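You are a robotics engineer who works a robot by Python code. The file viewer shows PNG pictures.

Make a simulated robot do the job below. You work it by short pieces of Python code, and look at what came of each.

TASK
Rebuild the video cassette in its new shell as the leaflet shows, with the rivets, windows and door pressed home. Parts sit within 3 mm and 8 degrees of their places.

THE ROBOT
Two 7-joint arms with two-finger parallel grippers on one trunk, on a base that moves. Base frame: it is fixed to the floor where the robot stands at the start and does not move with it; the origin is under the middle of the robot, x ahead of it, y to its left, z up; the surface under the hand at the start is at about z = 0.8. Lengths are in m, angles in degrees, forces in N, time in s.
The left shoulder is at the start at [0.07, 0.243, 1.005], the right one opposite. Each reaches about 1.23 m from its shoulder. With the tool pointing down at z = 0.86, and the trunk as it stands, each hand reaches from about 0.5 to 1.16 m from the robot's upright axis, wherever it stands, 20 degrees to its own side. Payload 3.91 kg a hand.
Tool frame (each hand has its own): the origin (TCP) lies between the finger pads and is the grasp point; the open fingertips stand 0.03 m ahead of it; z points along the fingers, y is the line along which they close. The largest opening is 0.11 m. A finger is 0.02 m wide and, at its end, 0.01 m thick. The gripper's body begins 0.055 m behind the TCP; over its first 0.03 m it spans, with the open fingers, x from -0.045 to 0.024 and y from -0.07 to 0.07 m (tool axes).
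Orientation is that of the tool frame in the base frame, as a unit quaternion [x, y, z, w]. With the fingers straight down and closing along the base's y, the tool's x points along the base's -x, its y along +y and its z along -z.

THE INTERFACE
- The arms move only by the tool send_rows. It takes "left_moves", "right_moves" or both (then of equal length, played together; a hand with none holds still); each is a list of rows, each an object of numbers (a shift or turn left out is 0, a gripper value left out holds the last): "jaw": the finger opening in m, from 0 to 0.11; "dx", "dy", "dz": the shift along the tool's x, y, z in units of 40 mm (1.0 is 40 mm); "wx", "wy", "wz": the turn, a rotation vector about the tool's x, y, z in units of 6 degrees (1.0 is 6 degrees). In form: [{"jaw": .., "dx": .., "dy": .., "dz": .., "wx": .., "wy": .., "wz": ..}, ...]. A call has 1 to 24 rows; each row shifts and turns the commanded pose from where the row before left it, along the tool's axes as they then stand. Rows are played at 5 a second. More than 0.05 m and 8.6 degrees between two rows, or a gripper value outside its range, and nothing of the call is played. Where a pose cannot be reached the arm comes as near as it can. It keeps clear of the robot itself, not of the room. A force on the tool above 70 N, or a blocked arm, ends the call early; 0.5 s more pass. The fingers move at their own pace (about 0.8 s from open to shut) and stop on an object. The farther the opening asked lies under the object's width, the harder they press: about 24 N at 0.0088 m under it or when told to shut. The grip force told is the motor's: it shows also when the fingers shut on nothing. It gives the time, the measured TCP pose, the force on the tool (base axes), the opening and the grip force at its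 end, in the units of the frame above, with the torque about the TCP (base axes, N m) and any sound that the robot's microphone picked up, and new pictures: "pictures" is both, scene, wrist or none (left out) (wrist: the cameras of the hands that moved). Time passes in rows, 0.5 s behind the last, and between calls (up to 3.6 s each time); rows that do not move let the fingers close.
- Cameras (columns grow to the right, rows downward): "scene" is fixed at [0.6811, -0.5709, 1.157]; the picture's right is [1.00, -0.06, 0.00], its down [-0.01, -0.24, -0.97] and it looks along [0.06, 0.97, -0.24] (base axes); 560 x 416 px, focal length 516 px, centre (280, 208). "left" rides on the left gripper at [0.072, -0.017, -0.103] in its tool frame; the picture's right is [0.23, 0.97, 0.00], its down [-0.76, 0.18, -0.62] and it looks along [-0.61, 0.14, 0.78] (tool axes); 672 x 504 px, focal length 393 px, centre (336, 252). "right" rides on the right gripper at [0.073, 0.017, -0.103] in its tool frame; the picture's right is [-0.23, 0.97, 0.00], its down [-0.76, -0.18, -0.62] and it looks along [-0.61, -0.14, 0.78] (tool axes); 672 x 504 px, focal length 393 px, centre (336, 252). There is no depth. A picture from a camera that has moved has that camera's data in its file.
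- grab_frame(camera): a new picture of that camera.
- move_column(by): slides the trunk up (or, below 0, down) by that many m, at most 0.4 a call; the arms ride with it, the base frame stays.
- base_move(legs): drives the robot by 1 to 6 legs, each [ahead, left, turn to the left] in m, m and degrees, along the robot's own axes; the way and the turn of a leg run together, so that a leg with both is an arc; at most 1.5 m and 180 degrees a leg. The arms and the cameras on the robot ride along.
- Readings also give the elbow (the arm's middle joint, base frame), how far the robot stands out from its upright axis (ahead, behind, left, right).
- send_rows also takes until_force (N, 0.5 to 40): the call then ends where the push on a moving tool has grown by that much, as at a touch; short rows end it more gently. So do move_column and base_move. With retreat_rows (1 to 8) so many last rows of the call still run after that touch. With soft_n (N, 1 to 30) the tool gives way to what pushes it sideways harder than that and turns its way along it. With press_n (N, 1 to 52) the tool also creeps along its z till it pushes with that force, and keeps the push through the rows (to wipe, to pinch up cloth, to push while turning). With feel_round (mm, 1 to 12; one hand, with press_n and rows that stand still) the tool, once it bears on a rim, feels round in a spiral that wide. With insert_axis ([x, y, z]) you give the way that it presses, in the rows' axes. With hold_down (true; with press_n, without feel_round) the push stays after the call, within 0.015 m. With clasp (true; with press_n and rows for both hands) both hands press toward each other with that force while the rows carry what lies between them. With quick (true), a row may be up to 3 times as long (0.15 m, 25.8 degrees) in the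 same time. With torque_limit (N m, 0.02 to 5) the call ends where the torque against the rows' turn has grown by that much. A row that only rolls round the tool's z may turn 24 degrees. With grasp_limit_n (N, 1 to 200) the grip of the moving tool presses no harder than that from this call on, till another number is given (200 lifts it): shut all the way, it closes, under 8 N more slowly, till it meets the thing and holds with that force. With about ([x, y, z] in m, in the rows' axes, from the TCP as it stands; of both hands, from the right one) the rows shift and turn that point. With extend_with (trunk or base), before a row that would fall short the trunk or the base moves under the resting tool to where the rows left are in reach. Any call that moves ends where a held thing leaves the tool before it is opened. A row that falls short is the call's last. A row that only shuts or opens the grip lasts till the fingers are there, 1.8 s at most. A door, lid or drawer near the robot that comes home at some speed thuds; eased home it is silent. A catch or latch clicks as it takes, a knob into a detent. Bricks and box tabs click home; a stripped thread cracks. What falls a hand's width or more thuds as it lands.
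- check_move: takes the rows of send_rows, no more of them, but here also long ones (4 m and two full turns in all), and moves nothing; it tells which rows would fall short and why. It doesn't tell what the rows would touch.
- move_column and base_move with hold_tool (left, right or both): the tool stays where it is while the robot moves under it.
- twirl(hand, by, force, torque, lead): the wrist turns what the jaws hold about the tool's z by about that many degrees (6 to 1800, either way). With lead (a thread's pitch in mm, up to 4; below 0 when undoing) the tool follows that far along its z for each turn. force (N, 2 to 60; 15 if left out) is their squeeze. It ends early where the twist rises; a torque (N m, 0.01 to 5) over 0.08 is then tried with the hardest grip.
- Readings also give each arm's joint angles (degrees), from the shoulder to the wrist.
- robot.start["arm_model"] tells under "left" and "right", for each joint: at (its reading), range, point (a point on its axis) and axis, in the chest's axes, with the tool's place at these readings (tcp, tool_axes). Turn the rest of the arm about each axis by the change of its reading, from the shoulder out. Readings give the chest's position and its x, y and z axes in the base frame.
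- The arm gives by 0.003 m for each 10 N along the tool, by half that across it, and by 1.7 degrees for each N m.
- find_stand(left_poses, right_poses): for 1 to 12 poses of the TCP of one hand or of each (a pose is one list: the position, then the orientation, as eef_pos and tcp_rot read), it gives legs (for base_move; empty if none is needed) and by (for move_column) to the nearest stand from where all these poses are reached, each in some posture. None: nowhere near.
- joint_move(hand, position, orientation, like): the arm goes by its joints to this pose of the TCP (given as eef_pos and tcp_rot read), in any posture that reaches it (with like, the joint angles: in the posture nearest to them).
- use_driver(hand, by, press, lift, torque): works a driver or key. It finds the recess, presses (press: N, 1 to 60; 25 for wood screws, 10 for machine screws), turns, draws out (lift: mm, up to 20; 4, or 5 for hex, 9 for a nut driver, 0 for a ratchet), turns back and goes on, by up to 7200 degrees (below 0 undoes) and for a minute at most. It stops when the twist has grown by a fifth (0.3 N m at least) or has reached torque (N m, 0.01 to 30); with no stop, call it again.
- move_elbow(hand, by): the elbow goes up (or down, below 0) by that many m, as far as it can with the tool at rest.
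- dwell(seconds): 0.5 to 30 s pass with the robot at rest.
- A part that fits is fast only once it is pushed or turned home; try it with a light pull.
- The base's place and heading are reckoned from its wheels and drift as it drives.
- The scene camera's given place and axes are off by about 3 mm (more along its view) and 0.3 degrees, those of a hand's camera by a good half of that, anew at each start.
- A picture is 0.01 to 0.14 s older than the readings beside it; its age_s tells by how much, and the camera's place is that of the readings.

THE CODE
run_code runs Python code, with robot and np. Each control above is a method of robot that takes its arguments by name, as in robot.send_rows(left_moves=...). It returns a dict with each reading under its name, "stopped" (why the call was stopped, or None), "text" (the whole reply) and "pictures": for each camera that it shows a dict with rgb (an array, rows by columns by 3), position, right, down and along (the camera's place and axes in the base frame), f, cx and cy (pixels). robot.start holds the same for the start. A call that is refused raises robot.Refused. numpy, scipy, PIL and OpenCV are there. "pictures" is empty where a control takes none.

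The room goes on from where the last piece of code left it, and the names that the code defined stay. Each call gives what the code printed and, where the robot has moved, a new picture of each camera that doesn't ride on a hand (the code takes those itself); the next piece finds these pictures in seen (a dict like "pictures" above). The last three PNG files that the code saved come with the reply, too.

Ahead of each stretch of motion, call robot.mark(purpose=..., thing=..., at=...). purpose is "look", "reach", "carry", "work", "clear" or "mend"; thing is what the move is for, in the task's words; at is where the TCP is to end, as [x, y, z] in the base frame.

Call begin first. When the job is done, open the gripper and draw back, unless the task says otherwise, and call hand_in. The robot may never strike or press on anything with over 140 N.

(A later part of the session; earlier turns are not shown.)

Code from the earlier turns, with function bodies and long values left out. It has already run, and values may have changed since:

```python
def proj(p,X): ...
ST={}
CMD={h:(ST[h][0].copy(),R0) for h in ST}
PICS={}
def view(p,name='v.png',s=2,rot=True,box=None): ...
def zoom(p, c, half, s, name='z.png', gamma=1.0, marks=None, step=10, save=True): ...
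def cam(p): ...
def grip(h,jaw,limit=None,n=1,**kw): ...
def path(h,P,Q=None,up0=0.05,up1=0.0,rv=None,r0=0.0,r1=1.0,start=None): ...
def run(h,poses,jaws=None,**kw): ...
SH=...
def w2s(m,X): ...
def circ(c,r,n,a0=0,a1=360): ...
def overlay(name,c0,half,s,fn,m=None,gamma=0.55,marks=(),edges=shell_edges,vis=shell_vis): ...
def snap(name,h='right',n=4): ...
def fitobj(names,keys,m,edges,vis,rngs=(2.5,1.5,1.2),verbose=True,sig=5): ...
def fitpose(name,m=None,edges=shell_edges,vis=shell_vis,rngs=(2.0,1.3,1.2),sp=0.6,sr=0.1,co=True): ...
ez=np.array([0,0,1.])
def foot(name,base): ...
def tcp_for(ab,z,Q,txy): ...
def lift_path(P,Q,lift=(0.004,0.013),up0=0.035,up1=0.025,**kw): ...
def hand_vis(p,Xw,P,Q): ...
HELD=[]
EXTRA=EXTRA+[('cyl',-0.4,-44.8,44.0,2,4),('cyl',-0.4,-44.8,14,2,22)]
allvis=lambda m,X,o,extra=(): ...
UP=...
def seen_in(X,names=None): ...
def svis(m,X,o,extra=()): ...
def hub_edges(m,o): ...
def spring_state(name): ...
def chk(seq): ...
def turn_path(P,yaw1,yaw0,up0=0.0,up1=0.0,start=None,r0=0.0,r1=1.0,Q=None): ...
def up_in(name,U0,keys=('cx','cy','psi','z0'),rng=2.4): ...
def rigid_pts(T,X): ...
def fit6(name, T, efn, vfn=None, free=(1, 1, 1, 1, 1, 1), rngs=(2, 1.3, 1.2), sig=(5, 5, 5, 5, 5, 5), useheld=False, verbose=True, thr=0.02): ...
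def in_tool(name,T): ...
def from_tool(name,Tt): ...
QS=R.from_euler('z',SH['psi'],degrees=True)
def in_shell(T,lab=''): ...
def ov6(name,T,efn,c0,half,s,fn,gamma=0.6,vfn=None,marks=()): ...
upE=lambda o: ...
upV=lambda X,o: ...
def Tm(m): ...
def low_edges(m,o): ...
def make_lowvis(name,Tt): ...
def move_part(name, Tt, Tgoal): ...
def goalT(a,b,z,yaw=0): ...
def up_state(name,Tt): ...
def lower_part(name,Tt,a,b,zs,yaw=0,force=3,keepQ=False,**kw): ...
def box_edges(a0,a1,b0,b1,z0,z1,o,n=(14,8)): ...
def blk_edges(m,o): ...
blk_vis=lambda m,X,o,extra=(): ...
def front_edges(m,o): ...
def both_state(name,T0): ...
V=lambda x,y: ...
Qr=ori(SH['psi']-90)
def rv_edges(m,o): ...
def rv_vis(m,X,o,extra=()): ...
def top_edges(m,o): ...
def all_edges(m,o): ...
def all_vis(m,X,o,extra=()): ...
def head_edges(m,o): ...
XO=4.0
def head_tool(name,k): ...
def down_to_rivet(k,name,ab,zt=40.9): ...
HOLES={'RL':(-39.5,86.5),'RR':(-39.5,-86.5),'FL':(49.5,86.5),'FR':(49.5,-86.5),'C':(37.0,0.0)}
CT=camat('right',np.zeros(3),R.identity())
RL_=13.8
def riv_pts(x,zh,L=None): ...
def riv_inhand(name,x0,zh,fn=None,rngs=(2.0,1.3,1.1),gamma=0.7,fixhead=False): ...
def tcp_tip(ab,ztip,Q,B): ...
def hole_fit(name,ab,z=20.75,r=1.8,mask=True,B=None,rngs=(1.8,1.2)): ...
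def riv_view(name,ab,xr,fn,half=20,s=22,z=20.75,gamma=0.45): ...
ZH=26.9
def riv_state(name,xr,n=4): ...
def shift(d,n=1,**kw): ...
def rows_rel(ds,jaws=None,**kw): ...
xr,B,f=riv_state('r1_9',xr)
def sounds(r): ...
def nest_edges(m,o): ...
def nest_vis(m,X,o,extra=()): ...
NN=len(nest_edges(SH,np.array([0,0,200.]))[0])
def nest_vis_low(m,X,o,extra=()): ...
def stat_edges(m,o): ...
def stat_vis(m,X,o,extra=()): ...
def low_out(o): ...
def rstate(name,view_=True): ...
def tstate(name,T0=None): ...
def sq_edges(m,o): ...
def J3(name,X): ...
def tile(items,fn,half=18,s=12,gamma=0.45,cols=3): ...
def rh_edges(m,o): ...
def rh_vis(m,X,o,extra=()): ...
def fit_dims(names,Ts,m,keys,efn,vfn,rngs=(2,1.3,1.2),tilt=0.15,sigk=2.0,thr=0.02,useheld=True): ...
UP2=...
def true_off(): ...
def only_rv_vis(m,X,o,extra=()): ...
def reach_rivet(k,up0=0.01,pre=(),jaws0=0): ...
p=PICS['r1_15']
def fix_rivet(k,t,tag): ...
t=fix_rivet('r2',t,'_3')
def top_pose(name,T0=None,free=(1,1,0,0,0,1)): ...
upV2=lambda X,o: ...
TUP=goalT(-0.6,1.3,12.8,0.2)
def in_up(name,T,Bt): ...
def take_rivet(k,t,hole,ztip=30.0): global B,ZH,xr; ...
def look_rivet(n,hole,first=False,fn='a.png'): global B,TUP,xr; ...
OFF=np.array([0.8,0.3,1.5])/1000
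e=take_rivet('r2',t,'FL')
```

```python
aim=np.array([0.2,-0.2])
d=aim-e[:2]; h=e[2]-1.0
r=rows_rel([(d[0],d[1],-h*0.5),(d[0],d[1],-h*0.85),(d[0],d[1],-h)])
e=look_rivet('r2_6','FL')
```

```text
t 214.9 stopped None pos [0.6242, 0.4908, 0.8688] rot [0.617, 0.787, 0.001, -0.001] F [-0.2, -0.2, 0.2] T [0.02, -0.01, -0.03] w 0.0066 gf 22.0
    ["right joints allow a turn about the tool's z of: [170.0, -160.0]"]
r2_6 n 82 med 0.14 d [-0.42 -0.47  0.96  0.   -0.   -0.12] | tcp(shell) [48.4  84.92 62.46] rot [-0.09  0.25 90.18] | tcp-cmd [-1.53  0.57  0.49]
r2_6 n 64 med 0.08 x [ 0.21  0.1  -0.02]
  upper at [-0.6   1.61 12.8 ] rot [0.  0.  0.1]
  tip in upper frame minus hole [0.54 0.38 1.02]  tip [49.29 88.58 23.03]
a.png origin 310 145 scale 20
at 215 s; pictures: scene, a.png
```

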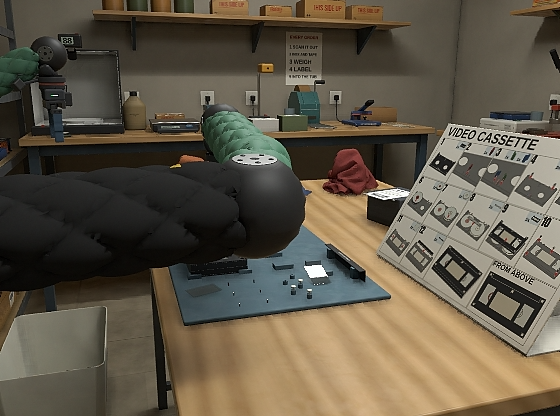

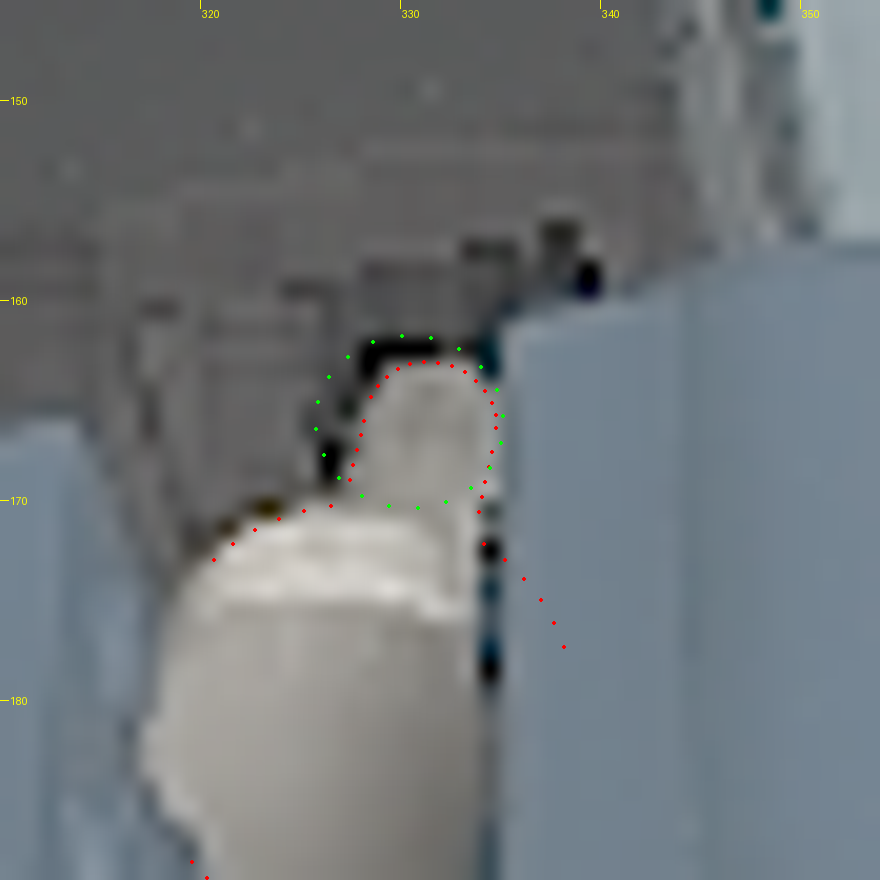

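```python
r=rows_rel([(-0.45,-0.5,-0.6),(-0.45,-0.55,-1.6),(-0.25,-0.9,-2.1),(-0.05,-1.3,-2.6),(0,-1.3,-3.5),(0.05,-1.3,-4.2)],until_force=2.5)
e=look_rivet('r2_7','FL')
```

```text
t 216.5 stopped None pos [0.6246, 0.4883, 0.8656] rot [0.617, 0.787, 0.001, -0.001] F [-0.5, -0.3, 0.5] T [-0.03, 0.02, -0.02] w 0.0066 gf 22.1
    ["right joints allow a turn about the tool's z of: [170.0, -160.0]"]
r2_7 n 80 med 0.15 d [ 0.09  0.41  0.32  0.03 -0.02 -0.09] | tcp(shell) [48.76 83.01 58.17] rot [-0.13  0.25 90.18] | tcp-cmd [-1.09  0.05  0.4 ]
r2_7 n 64 med 0.09 x [ 0.43 -0.16 -0.15]
  upper at [-0.17  1.45 12.8 ] rot [ 0.    0.   -0.05]
  tip in upper frame minus hole [ 0.27 -1.22 -3.27]  tip [49.67 86.69 18.74]
a.png origin 310 145 scale 20
at 217 s; pictures: scene, a.png
```

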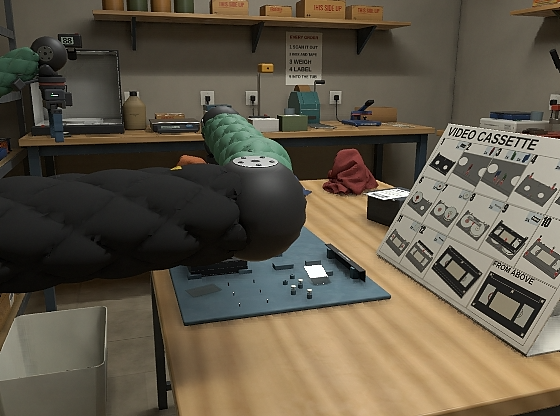

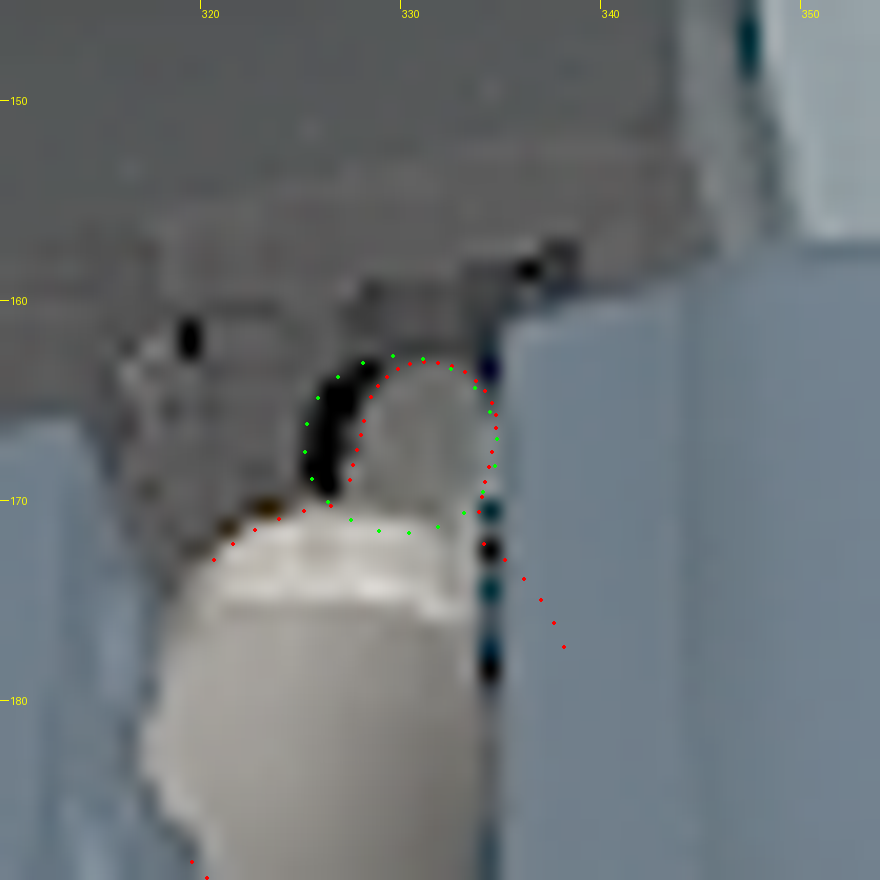

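```python
r=rows_rel([(0.05,0.1,-0.9),(0.1,0.15,-1.8),(0.15,0.15,-2.6)],until_force=3.0)
e=look_rivet('r2_8','FL')
```

```text
t 217.6 stopped None pos [0.6242, 0.4899, 0.8635] rot [0.617, 0.787, 0.001, -0.001] F [0.3, -0.7, 1.5] T [-0.05, 0.01, 0.0] w 0.0066 gf 22.6
    ["right joints allow a turn about the tool's z of: [170.0, -160.0]"]
r2_8 n 80 med 0.18 d [-0.16 -0.27 -0.21  0.01 -0.03 -0.07] | tcp(shell) [48.61 83.3  55.78] rot [-0.16  0.18 90.17] | tcp-cmd [-1.41  0.11  0.61]
r2_8 n 59 med 0.09 x [-0.04 -0.15 -0.11]
  upper at [-0.21  1.3  12.8 ] rot [ 0.    0.   -0.16]
  tip in upper frame minus hole [ 0.04 -0.71 -5.66]  tip [49.57 86.96 16.35]
a.png origin 310 145 scale 20
at 218 s; pictures: scene, a.png
```

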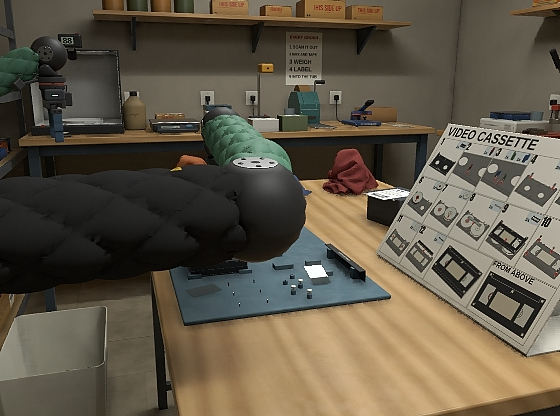

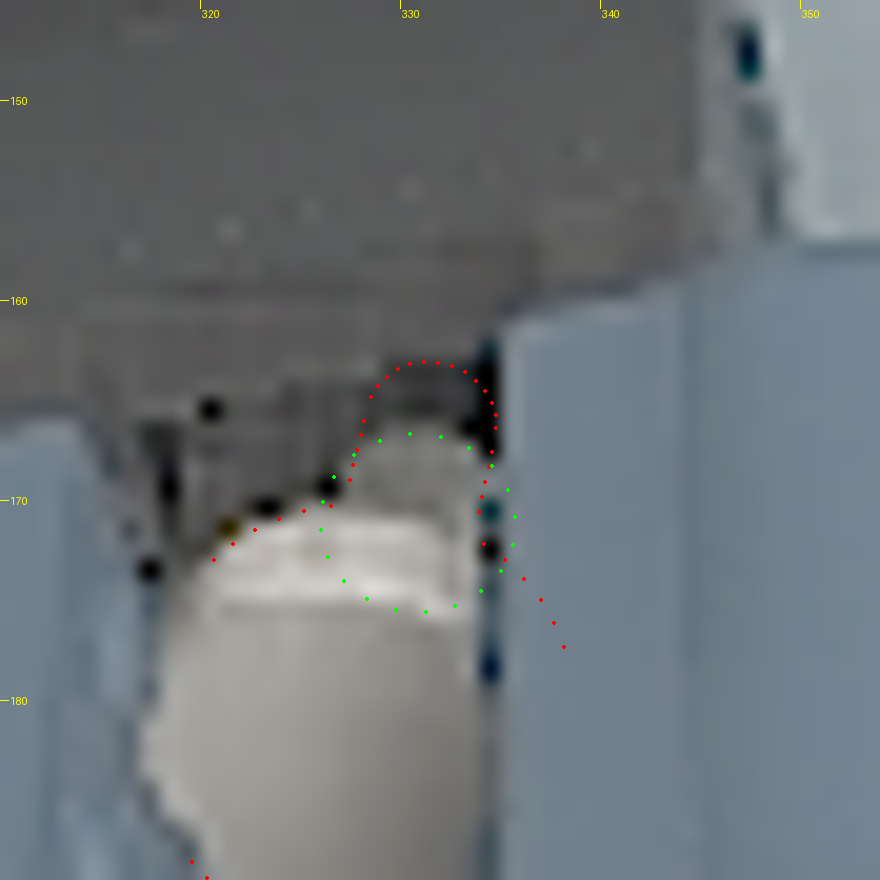

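```python
def head_check(n,holes,T,fn='a.png',zt=None):
    c=cam(PICS[n]); items=[]
    for h in holes:
        ab=HOLES[h]; X=rigid_pts(T,np.array([[ab[0],ab[1],12.0]])); s=w2s(SH,X)[0]; uv=proj(c,X)[0]
        if not hand_vis(dict(PICS[n],held=[]),X,*PICS[n]['pose'])[0]: continue
        Hh=dict(SH); Hh.update(a=s[0],b=s[1],zb=s[2],r=3.8); fitobj([n],['a','b'],Hh,head_edges,allvis,rngs=(2.5,1.5,1.2),verbose=False)
        o=w2s(SH,c['position'])[0]; sl=(o[:2]-s[:2])/(o[2]-s[2]); print(h,'head - recess centre (at top level)',(np.array([Hh['a'],Hh['b']])-s[:2]).round(2),'per mm proud',(-sl).round(2))
        items.append((n,uv,[(proj(c,rigid_pts(T,circ((ab[0],ab[1],12.0),3.8,24)[0])),(0,255,0))]))
    tile(items,fn,half=20,s=11,gamma=0.55)
def let_go(k,holes):
    global TUP
    robot.mark(purpose='clear',thing='rivet',at=[float(v) for v in CMD['right'][0]+ez*0.012])
    r=rows_rel([(0,0,0),(0,0,4),(0,0,11)],[0.014,None,None]); print(sounds(r)); HELD[:]=[]
    n=k+'_9'; snap(n); TUP=top_pose(n); head_check(n,holes,TUP)
let_go('r2',['FL','RL'])
```

```text
t 219.1 stopped None pos [0.6252, 0.4889, 0.8726] rot [0.617, 0.787, -0.001, -0.001] F [0.2, -1.5, 1.0] T [0.03, -0.05, 0.01] w 0.0143 gf 0.1
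    ["right joints allow a turn about the tool's z of: [170.0, -160.0]"]
[]
r2_9 n 80 med 0.13 d [-0.84  0.09 -0.4   0.02 -0.02 -0.09] | tcp(shell) [48.86 83.18 64.78] rot [ 0.02  0.23 90.2 ] | tcp-cmd [-1.14  0.06 -1.39]
r2_9 n 73 med 0.09 x [0.58 0.07 0.02]
  upper at [ 0.38  1.37 12.8 ] rot [ 0.    0.   -0.14]
FL head - recess centre (at top level) [-0.48 -0.04] per mm proud [-0.12 -0.47]
RL head - recess centre (at top level) [-0.04 -0.16] per mm proud [-0.75 -0.46]
at 219 s; pictures: scene, a.png
```

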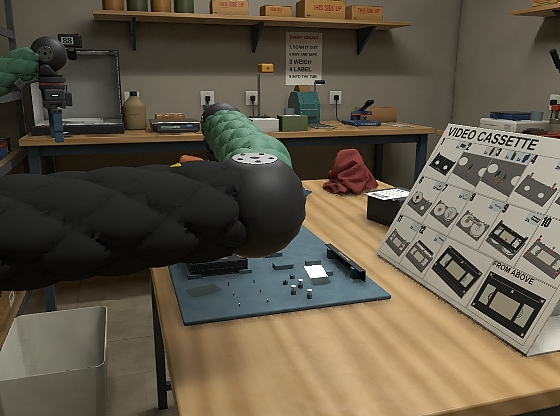

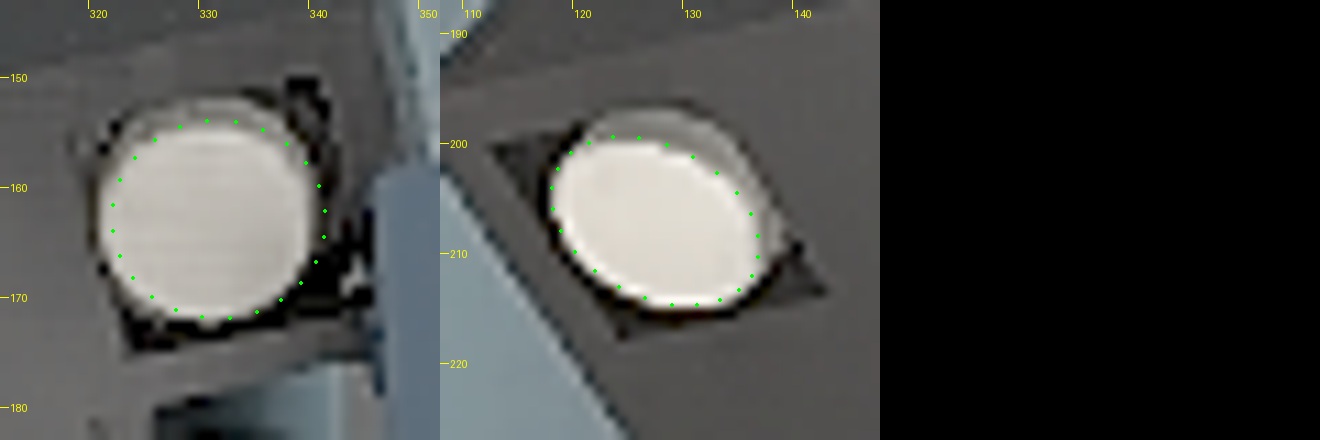

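```python
OFF=np.array([0.8,0.0,1.0])/1000
t=reach_rivet('r3',up0=0.014)
```

```text
9 [[54.0, 67.0, 76.0], [62.0, 38.0, 78.0], [72.0, 2.0, 79.0], [84.0, -39.0, 79.0], [95.0, -80.0, 79.0], [106.0, -120.0, 77.0], [116.0, -156.0, 74.0], [124.0, -185.0, 68.0], [126.0, -193.0, 50.0]]
t 221.2 stopped None pos [0.7622, 0.2403, 0.8555] rot [0.617, 0.787, -0.001, -0.001] F [-0.5, 0.0, 0.0] T [0.01, 0.0, 0.0] w 0.0143 gf 0.0
    ["right joints allow a turn about the tool's z of: [190.0, -150.0]"]
r3_1 n 144 med 0.2 d [ 1.12 -0.77  1.   -0.   -0.05 -0.1 ] | tcp(shell) [ 125.45 -191.79   49.77] rot [ 0.03  0.23 90.22] | tcp-cmd [-1.21  1.32 -0.63]
{'a': 125.42, 'b': -189.08} [(24, np.float64(0.2))]
head top in tool [ 2.64  0.07 35.78]
t 222.1 stopped None pos [0.7646, 0.2388, 0.8469] rot [0.617, 0.787, -0.001, -0.001] F [0.0, 0.3, 0.3] T [0.0, -0.03, -0.01] w 0.0143 gf 0.0
    ["right joints allow a turn about the tool's z of: [190.0, -150.0]"]
r3_2 n 134 med 0.18 d [ 0.28 -0.26  1.25  0.01 -0.03 -0.07] | tcp(shell) [ 125.79 -193.51   40.94] rot [ 0.06  0.19 90.15] | tcp-cmd [-0.98  0.93 -0.57]
{'a': 125.44, 'b': -189.08} [(25, np.float64(0.14))]
head top in tool [ 4.39 -0.29 26.95]
b.png origin 292 149 scale 12
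at 222 s; pictures: scene, b.png
```

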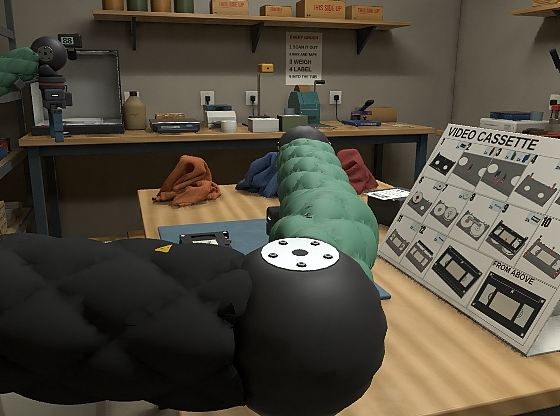

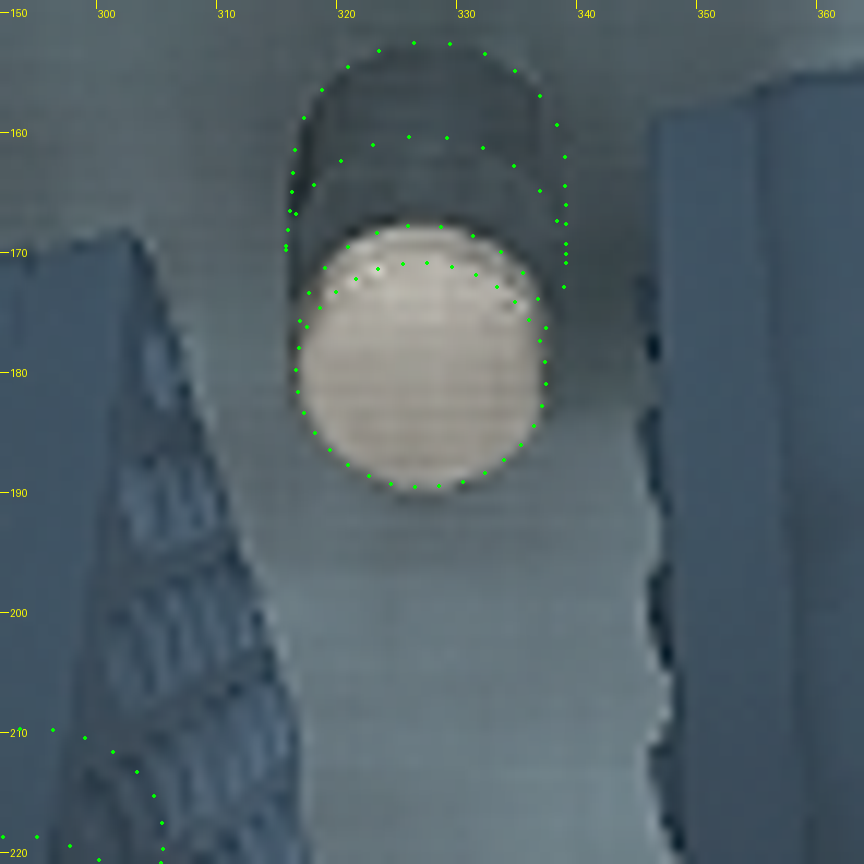

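```python
_top_pose=top_pose
def top_pose(name,T0=None):
    fitpose(name,edges=stat_edges,vis=stat_vis)
    c,rv=w2s(SH,(T0 or TUP)[0])[0],(QS.inv()*(T0 or TUP)[1]).as_rotvec(degrees=True)
    T=fit6(name,goalT(c[0],c[1],12.8,rv[2]),upE,upV2,free=(1,1,1,0,0,1),rngs=(3,1.6,1.2),useheld=True,sig=(5,5,0.35,1,1,5)); in_shell(T,'  upper'); return T
OFF=np.array([1.0,-0.3,0.8])/1000
e=take_rivet('r3',t,'C',ztip=29.5); view(PICS['r3_5'],'b.png',2)
```

```text
t 222.9 stopped None pos [0.7638, 0.2383, 0.8473] rot [0.618, 0.786, -0.001, 0.001] F [1.2, 0.1, 1.4] T [0.02, -0.02, 0.01] w 0.0066 gf 19.3
    ["right joints allow a turn about the tool's z of: [190.0, -150.0]"]
r3_4 n 95 med 0.16 d [ 0.61  0.61  0.53  0.02  0.   -0.01] | tcp(shell) [ 126.02 -193.33   41.15] rot [ 0.15  0.15 90.23] | tcp-cmd [-0.8   1.16 -0.37]
ZH 27.05
10 [[127.0, -195.0, 45.0], [127.0, -195.0, 52.0], [127.0, -195.0, 64.0], [121.0, -184.0, 79.0], [108.0, -154.0, 84.0], [91.0, -119.0, 86.0], [74.0, -81.0, 87.0], [57.0, -46.0, 87.0], [44.0, -16.0, 85.0], [38.0, -4.0, 71.0]]
t 225.5 stopped None pos [0.6332, 0.4009, 0.8769] rot [0.618, 0.786, 0.001, -0.001] F [0.6, 0.8, -0.3] T [0.0, 0.02, -0.04] w 0.0067 gf 19.9
    ["right joints allow a turn about the tool's z of: [170.0, -170.0]"]
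r3_5 head [ 4.47 -0.06] tip [ 4.15 -0.84 40.82] n 38 med 0.18
r3_5 n 107 med 0.11 d [ 0.51 -0.51  0.41 -0.   -0.03 -0.05] | tcp(shell) [37.06 -5.1  69.99] rot [-0.13  0.21 90.2 ] | tcp-cmd [-0.51 -1.24 -1.16]
r3_5 n 128 med 0.08 x [ 0.73 -0.83  0.34  0.05]
  upper at [ 1.11  0.54 13.14] rot [ 0.    0.   -0.09]
  tip in upper frame minus hole [-1.9  -1.29  6.83]  tip [36.2  -0.8  29.19]
a.png origin 305 143 scale 20
at 226 s; pictures: scene, a.png, b.png
```

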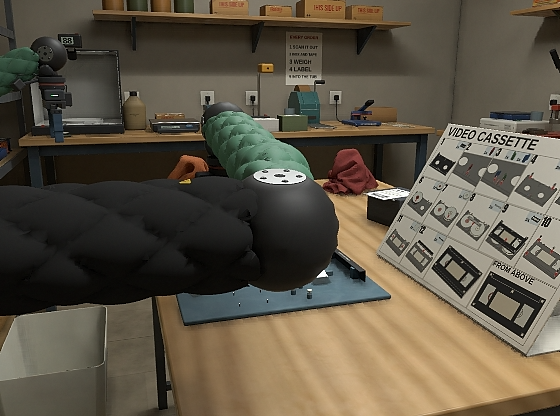

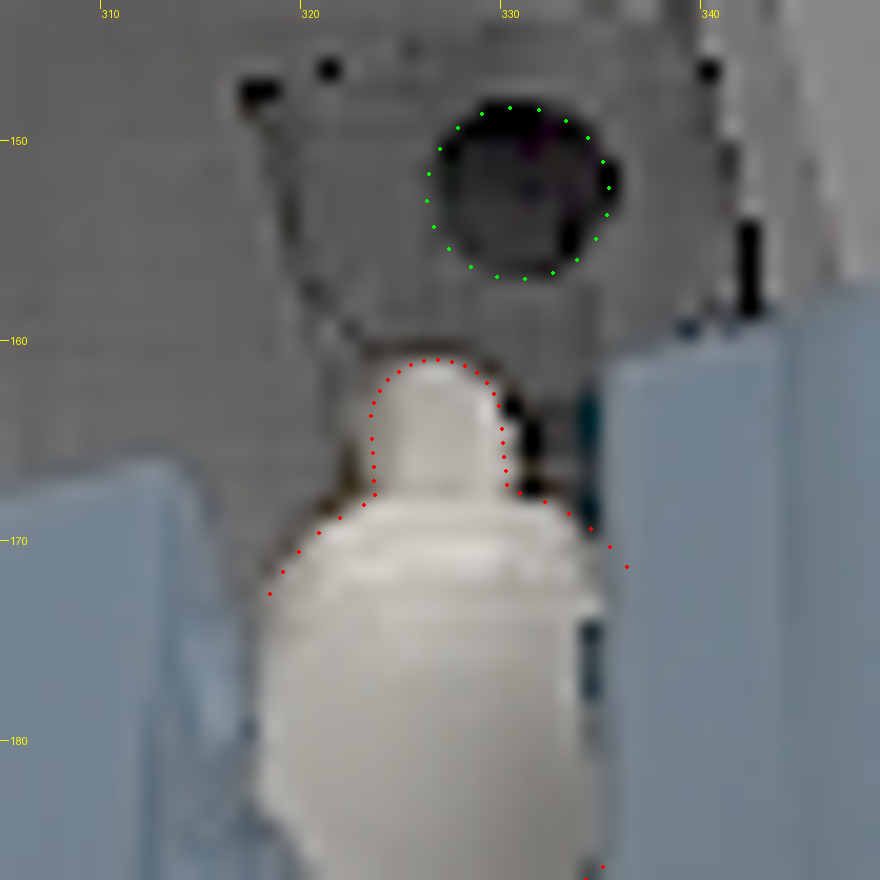

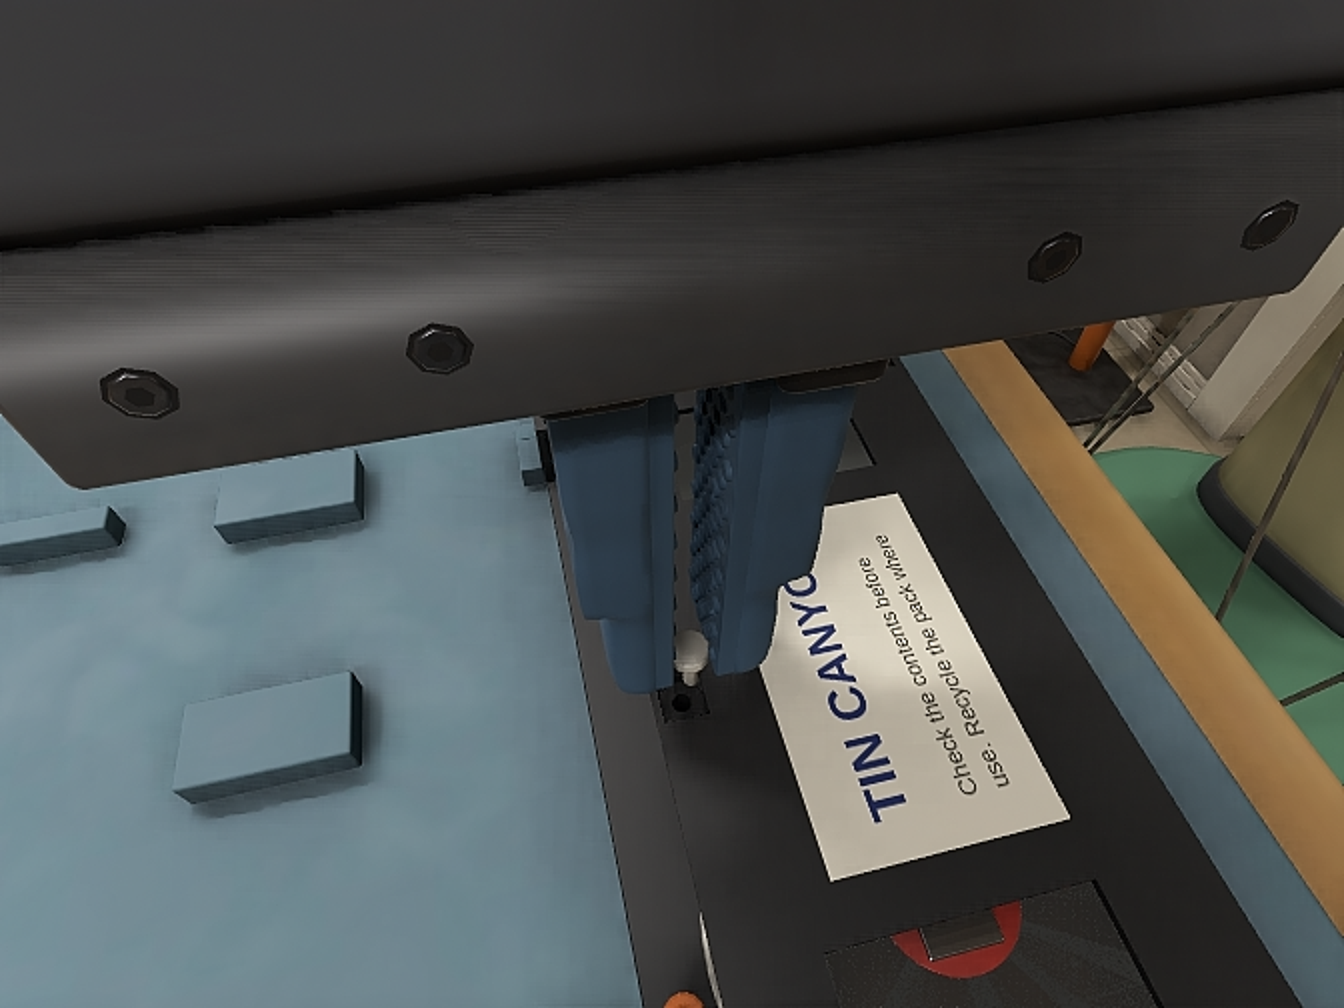

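```python
def to_mouth(n,hole,e,aim=(0,-0.1),h1=1.0):
    d=np.array(aim)-e[:2]; h=e[2]-h1
    rows_rel([(d[0]*0.8,d[1]*0.8,-h*0.5),(d[0],d[1],-h*0.85),(d[0],d[1],-h)]); return look_rivet(n,hole)
e=to_mouth('r3_6','C',e)
```

```text
t 226.4 stopped None pos [0.6341, 0.4047, 0.8712] rot [0.618, 0.786, 0.001, -0.001] F [-0.6, 0.3, -0.8] T [0.03, -0.01, -0.02] w 0.0067 gf 19.4
    ["right joints allow a turn about the tool's z of: [170.0, -170.0]"]
r3_6 n 96 med 0.12 d [ 0.85 -0.56  0.95 -0.05 -0.06  0.01] | tcp(shell) [38.95 -2.59 65.02] rot [-0.16  0.17 90.21] | tcp-cmd [-0.83  0.04 -0.29]
r3_6 n 130 med 0.1 x [ 0.06  0.03  0.14 -0.03]
  upper at [ 1.17  0.57 12.94] rot [ 0.    0.   -0.11]
  tip in upper frame minus hole [-0.05  1.21  2.06]  tip [38.12  1.71 24.21]
a.png origin 305 143 scale 20
at 226 s; pictures: scene, a.png
```

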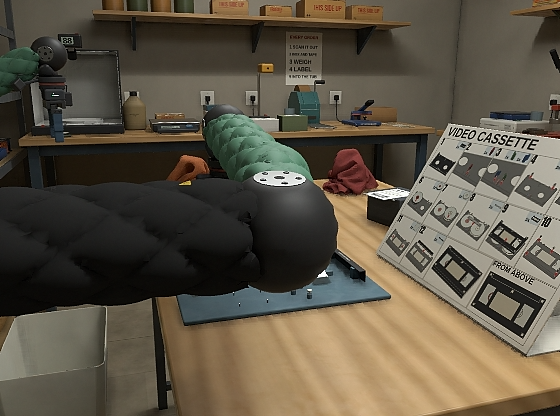

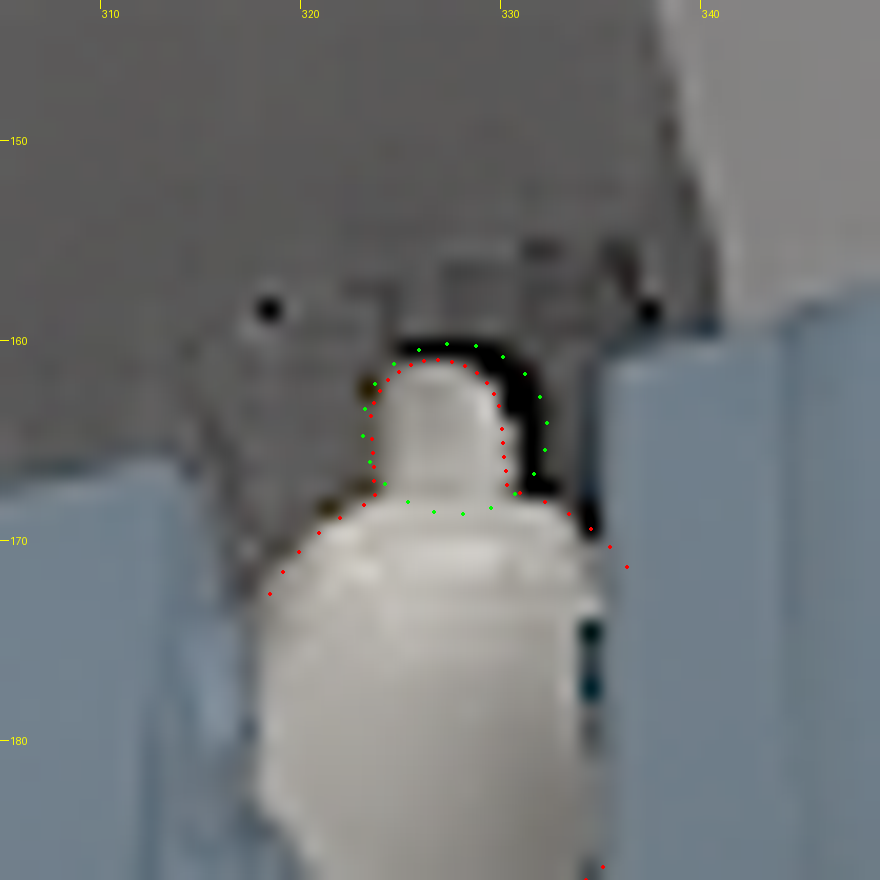

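```python
def go_in(n,hole,e,post=(0,-0.3),zend=55.7,prev=None,force=2.5):
    zt=w2s(SH,PICS[prev]['pose'][0])[0][2]-(w2s(SH,TUP[0])[0][2]-12.8); tot=zt-zend
    d=-e[:2]+np.array(post)*0.3; q=-e[:2]+np.array(post); h=e[2]
    ds=[(d[0],d[1],-max(h-0.9,0.1)),(d[0],d[1],-(h+0.5)),(q[0],q[1],-(h+1.5)),(q[0],q[1],-(h+2.5)),(q[0],q[1],-(h+3.6))]
    if tot>h+5.2: ds.append((q[0],q[1],-(h+3.6+tot)/2))
    ds.append((q[0],q[1],-tot))
    r=rows_rel(ds,until_force=force); return look_rivet(n,hole)
e=go_in('r3_7','C',e,post=(-0.1,-0.3),prev='r3_6')
```

```text
t 228.2 stopped None pos [0.6351, 0.4015, 0.8638] rot [0.618, 0.786, 0.0, -0.001] F [-1.1, -1.1, 0.2] T [-0.07, 0.05, 0.02] w 0.0067 gf 19.5
    ["right joints allow a turn about the tool's z of: [170.0, -170.0]"]
r3_7 n 74 med 0.12 d [ 0.72 -0.3   0.33  0.   -0.03 -0.03] | tcp(shell) [39.4  -4.48 56.37] rot [-0.03  0.28 90.2 ] | tcp-cmd [-0.26 -0.22  0.23]
r3_7 n 122 med 0.12 x [0.16 0.2  0.34 0.15]
  upper at [ 1.34  0.77 13.14] rot [0.   0.   0.03]
  tip in upper frame minus hole [ 0.13 -0.99 -6.79]  tip [38.47 -0.19 15.56]
a.png origin 305 143 scale 20
at 228 s; pictures: scene, a.png
```

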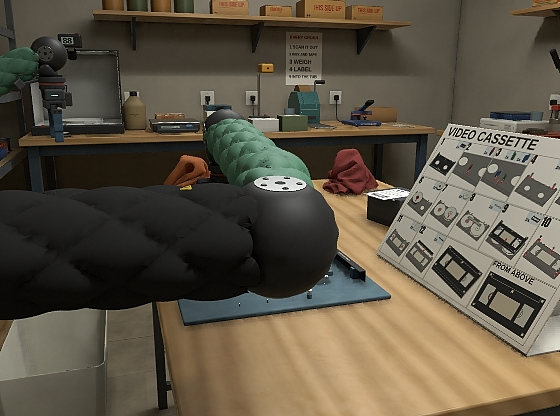

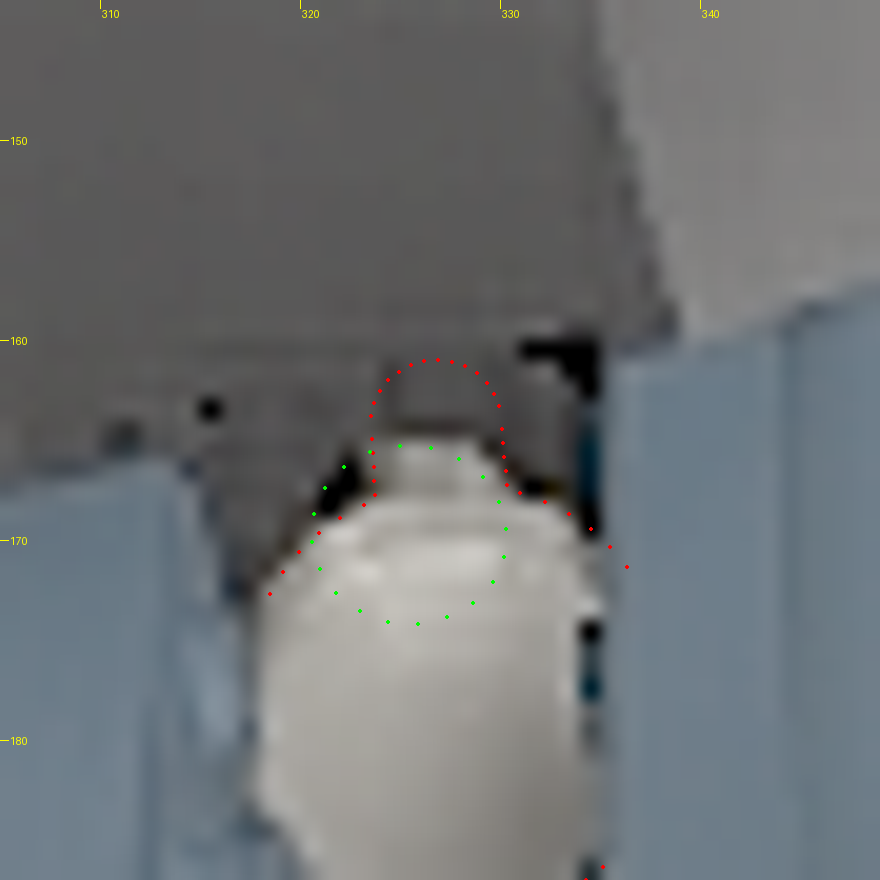

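```python
let_go('r3',['C'])
```

```text
t 229.5 stopped None pos [0.6344, 0.4005, 0.8735] rot [0.618, 0.786, 0.0, -0.001] F [-0.1, 0.2, -1.0] T [0.01, -0.02, -0.01] w 0.0133 gf 0.1
    ["right joints allow a turn about the tool's z of: [170.0, -170.0]"]
[]
r3_9 n 102 med 0.12 d [ 0.75  0.2   0.6   0.   -0.04 -0.05] | tcp(shell) [38.91 -5.49 66.63] rot [-0.04  0.28 90.18] | tcp-cmd [-0.5  -1.31 -0.5 ]
r3_9 n 122 med 0.09 x [ 0.18 -0.2   0.35  0.1 ]
  upper at [ 1.51  0.58 13.15] rot [0.   0.   0.14]
C head - recess centre (at top level) [-0.33 -0.07] per mm proud [-0.13 -0.45]
at 230 s; pictures: scene, a.png
```

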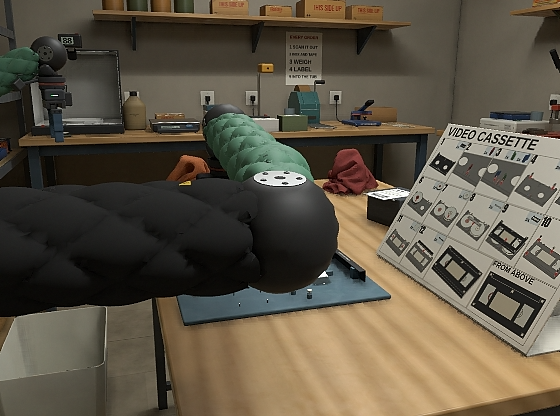

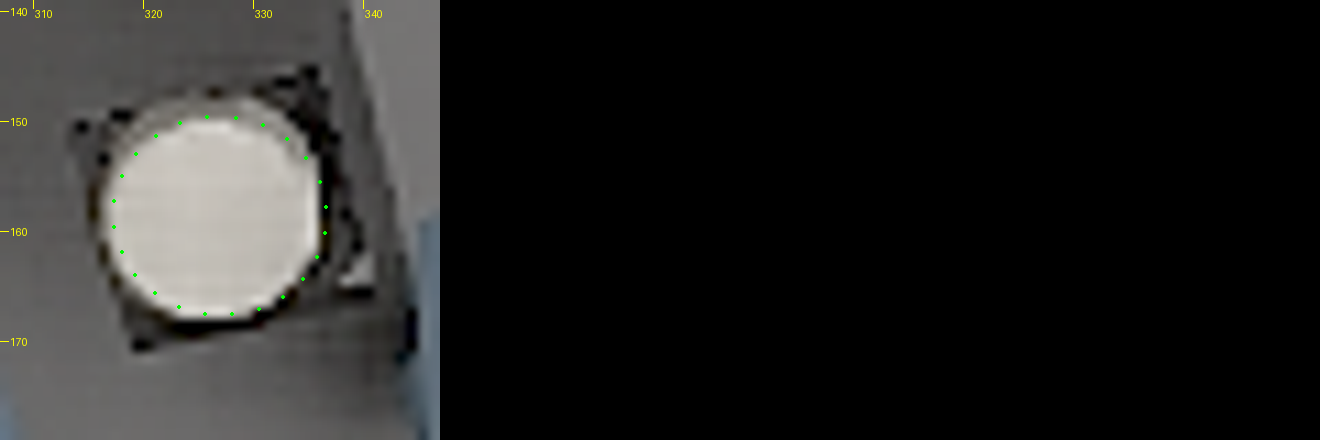

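```python
OFF=np.array([0.8,-0.3,0.8])/1000
t=reach_rivet('r4',up0=0.012)
```

```text
7 [[45.0, -22.0, 76.0], [56.0, -55.0, 78.0], [68.0, -94.0, 78.0], [81.0, -135.0, 78.0], [93.0, -175.0, 76.0], [103.0, -207.0, 69.0], [106.0, -216.0, 50.0]]
t 231.4 stopped None pos [0.7495, 0.2136, 0.854] rot [0.619, 0.786, -0.001, -0.002] F [0.3, 0.2, -0.4] T [-0.05, -0.01, 0.0] w 0.0133 gf 0.2
    ["right joints allow a turn about the tool's z of: [180.0, -150.0]"]
r4_1 n 147 med 0.16 d [ 0.71 -0.26  0.53 -0.   -0.03 -0.01] | tcp(shell) [ 106.47 -214.44   47.72] rot [ 0.08  0.34 90.22] | tcp-cmd [-0.02  1.31 -2.48]
{'a': 105.32, 'b': -211.19} [(25, np.float64(0.17))]
head top in tool [ 3.14 -1.01 33.73]
t 232.5 stopped None pos [0.7483, 0.2113, 0.8501] rot [0.619, 0.786, -0.001, -0.002] F [0.5, 1.7, 0.8] T [-0.02, -0.03, 0.0] w 0.0133 gf 0.2
    ["right joints allow a turn about the tool's z of: [180.0, -150.0]"]
r4_2 n 134 med 0.19 d [ 0.26  0.05  0.04  0.01  0.   -0.  ] | tcp(shell) [ 104.62 -216.58   42.44] rot [ 0.11  0.32 90.25] | tcp-cmd [-0.6  -0.26 -0.93]
{'a': 105.26, 'b': -211.14} [(20, np.float64(0.19))]
head top in tool [ 5.38  0.75 28.45]
b.png origin 292 149 scale 12
at 232 s; pictures: scene, b.png
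```

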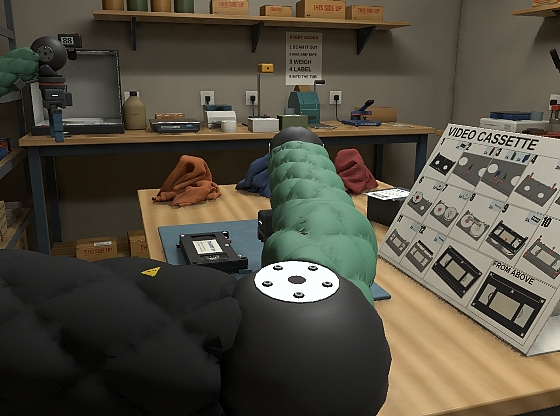

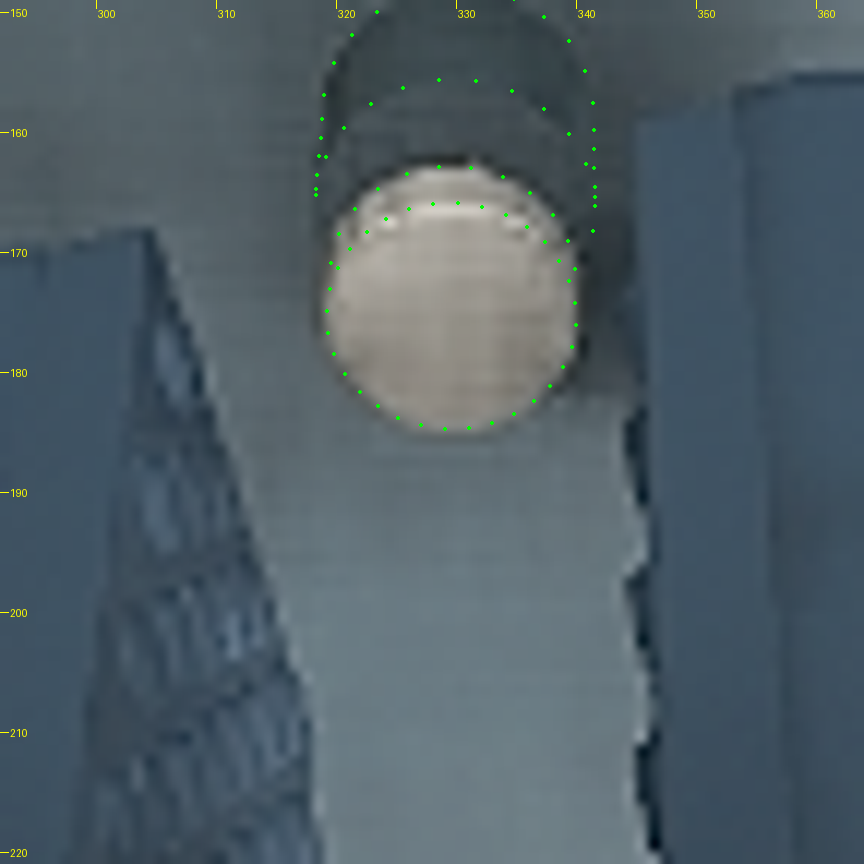

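```python
def fix_rivet(k,t,tag,g=0.85):
    rows_rel([(g*(t[1]+0.25),0.5*(t[0]-XO),-g*(t[2]-26.7))])
    n=k+tag; snap(n); fitpose(n,edges=stat_edges,vis=only_rv_vis); ab,t=head_tool(n,k); return t
t=fix_rivet('r4',t,'_3')
```

```text
t 233.0 stopped None pos [0.7499, 0.214, 0.8473] rot [0.619, 0.786, -0.001, -0.002] F [-0.3, 0.3, 0.5] T [-0.01, -0.03, 0.01] w 0.0133 gf 0.0
    ["right joints allow a turn about the tool's z of: [180.0, -150.0]"]
r4_3 n 139 med 0.16 d [-0.11 -0.58  1.34  0.01  0.    0.01] | tcp(shell) [ 106.41 -215.21   41.58] rot [ 0.08  0.31 90.24] | tcp-cmd [ 0.16  0.62 -0.31]
{'a': 105.41, 'b': -211.17} [(23, np.float64(0.27))]
head top in tool [ 3.97 -0.9  27.59]
at 233 s; pictures: scene
```

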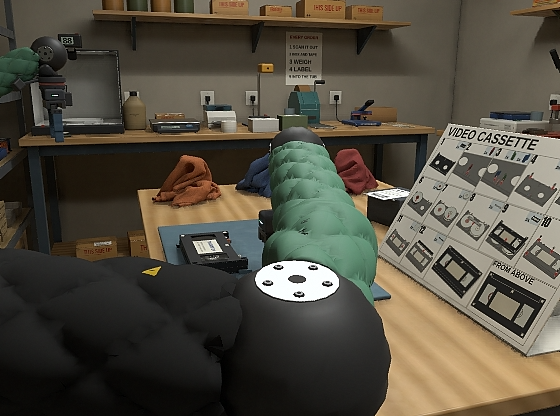

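```python
def take_rivet(k,t,hole,ztip=30.0,abo=(0.8,0.5)):
    global ZH,xr,B
    dz=-0.7*(t[2]-26.7); d=(0.6*(t[1]+0.25),0,dz)
    rows_rel([d,d],[None,0.0],grasp_limit_n=18) if np.linalg.norm(d)>0.35 else grip('right',0.0,limit=18)
    HELD[:]=[('cyl',t[0],-0.25,4.6,t[2]-1.5,t[2]+3.5)]
    n=k+'_4'; snap(n); fitpose(n,edges=stat_edges,vis=only_rv_vis); zt=w2s(SH,PICS[n]['pose'][0])[0][2]; ZH=0.6*(zt-14.0)+0.4*(t[2]+dz); print('ZH',round(ZH,2))
    EXTRA.append(('absent',k)); B=np.array([t[0],-0.25,ZH+RL_]); xr=np.array([t[0],-0.25,t[0],-0.25])
    HELD[:]=[('cyl',xr[0],xr[1],4.6,ZH-1,ZH+3.5),('cyl',B[0],B[1],2.1,29,B[2]+0.8)]
    ab=np.array(HOLES[hole])+abo; Pt=tcp_tip(ab,ztip,Qr,B)+OFF
    robot.mark(purpose='carry',thing='rivet',at=[float(v) for v in Pt-ez*0.016])
    poses=lift_path(Pt,Qr,lift=(0.003,0.010,0.022),up0=0.022,up1=0.02)
    print(len(poses),[w2s(SH,p)[0].round(0).tolist() for p,q in poses]); run('right',poses)
    return look_rivet(k+'_5',hole,first=True)
OFF=np.array([0.5,0.0,0.8])/1000; TUP=goalT(1.0,0.6,12.8,0.1)
e=take_rivet('r4',t,'FR',ztip=29.5); view(PICS['r4_5'],'b.png',2)
```

```text
t 234.1 stopped None pos [0.7495, 0.2138, 0.8471] rot [0.618, 0.786, -0.001, 0.003] F [0.9, 0.0, 1.1] T [0.03, 0.02, -0.01] w 0.0066 gf 17.8
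    ["right joints allow a turn about the tool's z of: [180.0, -150.0]"]
r4_4 n 93 med 0.18 d [-0.31 -0.43  0.78  0.01  0.01  0.04] | tcp(shell) [ 106.09 -214.94   40.79] rot [ 0.07 -0.21 90.13] | tcp-cmd [ 0.16  0.9  -0.47]
ZH 26.86
8 [[106.0, -216.0, 44.0], [106.0, -216.0, 51.0], [106.0, -216.0, 63.0], [101.0, -204.0, 80.0], [87.0, -172.0, 86.0], [71.0, -136.0, 87.0], [57.0, -103.0, 86.0], [51.0, -90.0, 71.0]]
t 236.2 stopped None pos [0.6664, 0.3224, 0.8784] rot [0.618, 0.786, 0.0, -0.002] F [-0.1, -0.2, 0.0] T [0.03, 0.01, -0.03] w 0.0066 gf 18.0
    ["right joints allow a turn about the tool's z of: [170.0, -160.0]"]
r4_5 head [ 3.78 -0.17] tip [ 3.25 -1.23 40.61] n 38 med 0.17
r4_5 n 145 med 0.24 d [ 1.76 -1.52 -0.35  0.09 -0.02 -0.23] | tcp(shell) [ 51.36 -90.52  70.49] rot [-0.09  0.45 90.36] | tcp-cmd [ 0.42 -0.34 -0.48]
r4_5 n 135 med 0.19 x [ 0.76 -0.13 -0.27  0.1 ]
  upper at [ 1.76  0.47 12.53] rot [0.  0.  0.2]
  tip in upper frame minus hole [-1.57 -1.16  8.15]  tip [ 49.99 -87.02  29.9 ]
a.png origin 304 146 scale 20
at 236 s; pictures: scene, a.png, b.png
```

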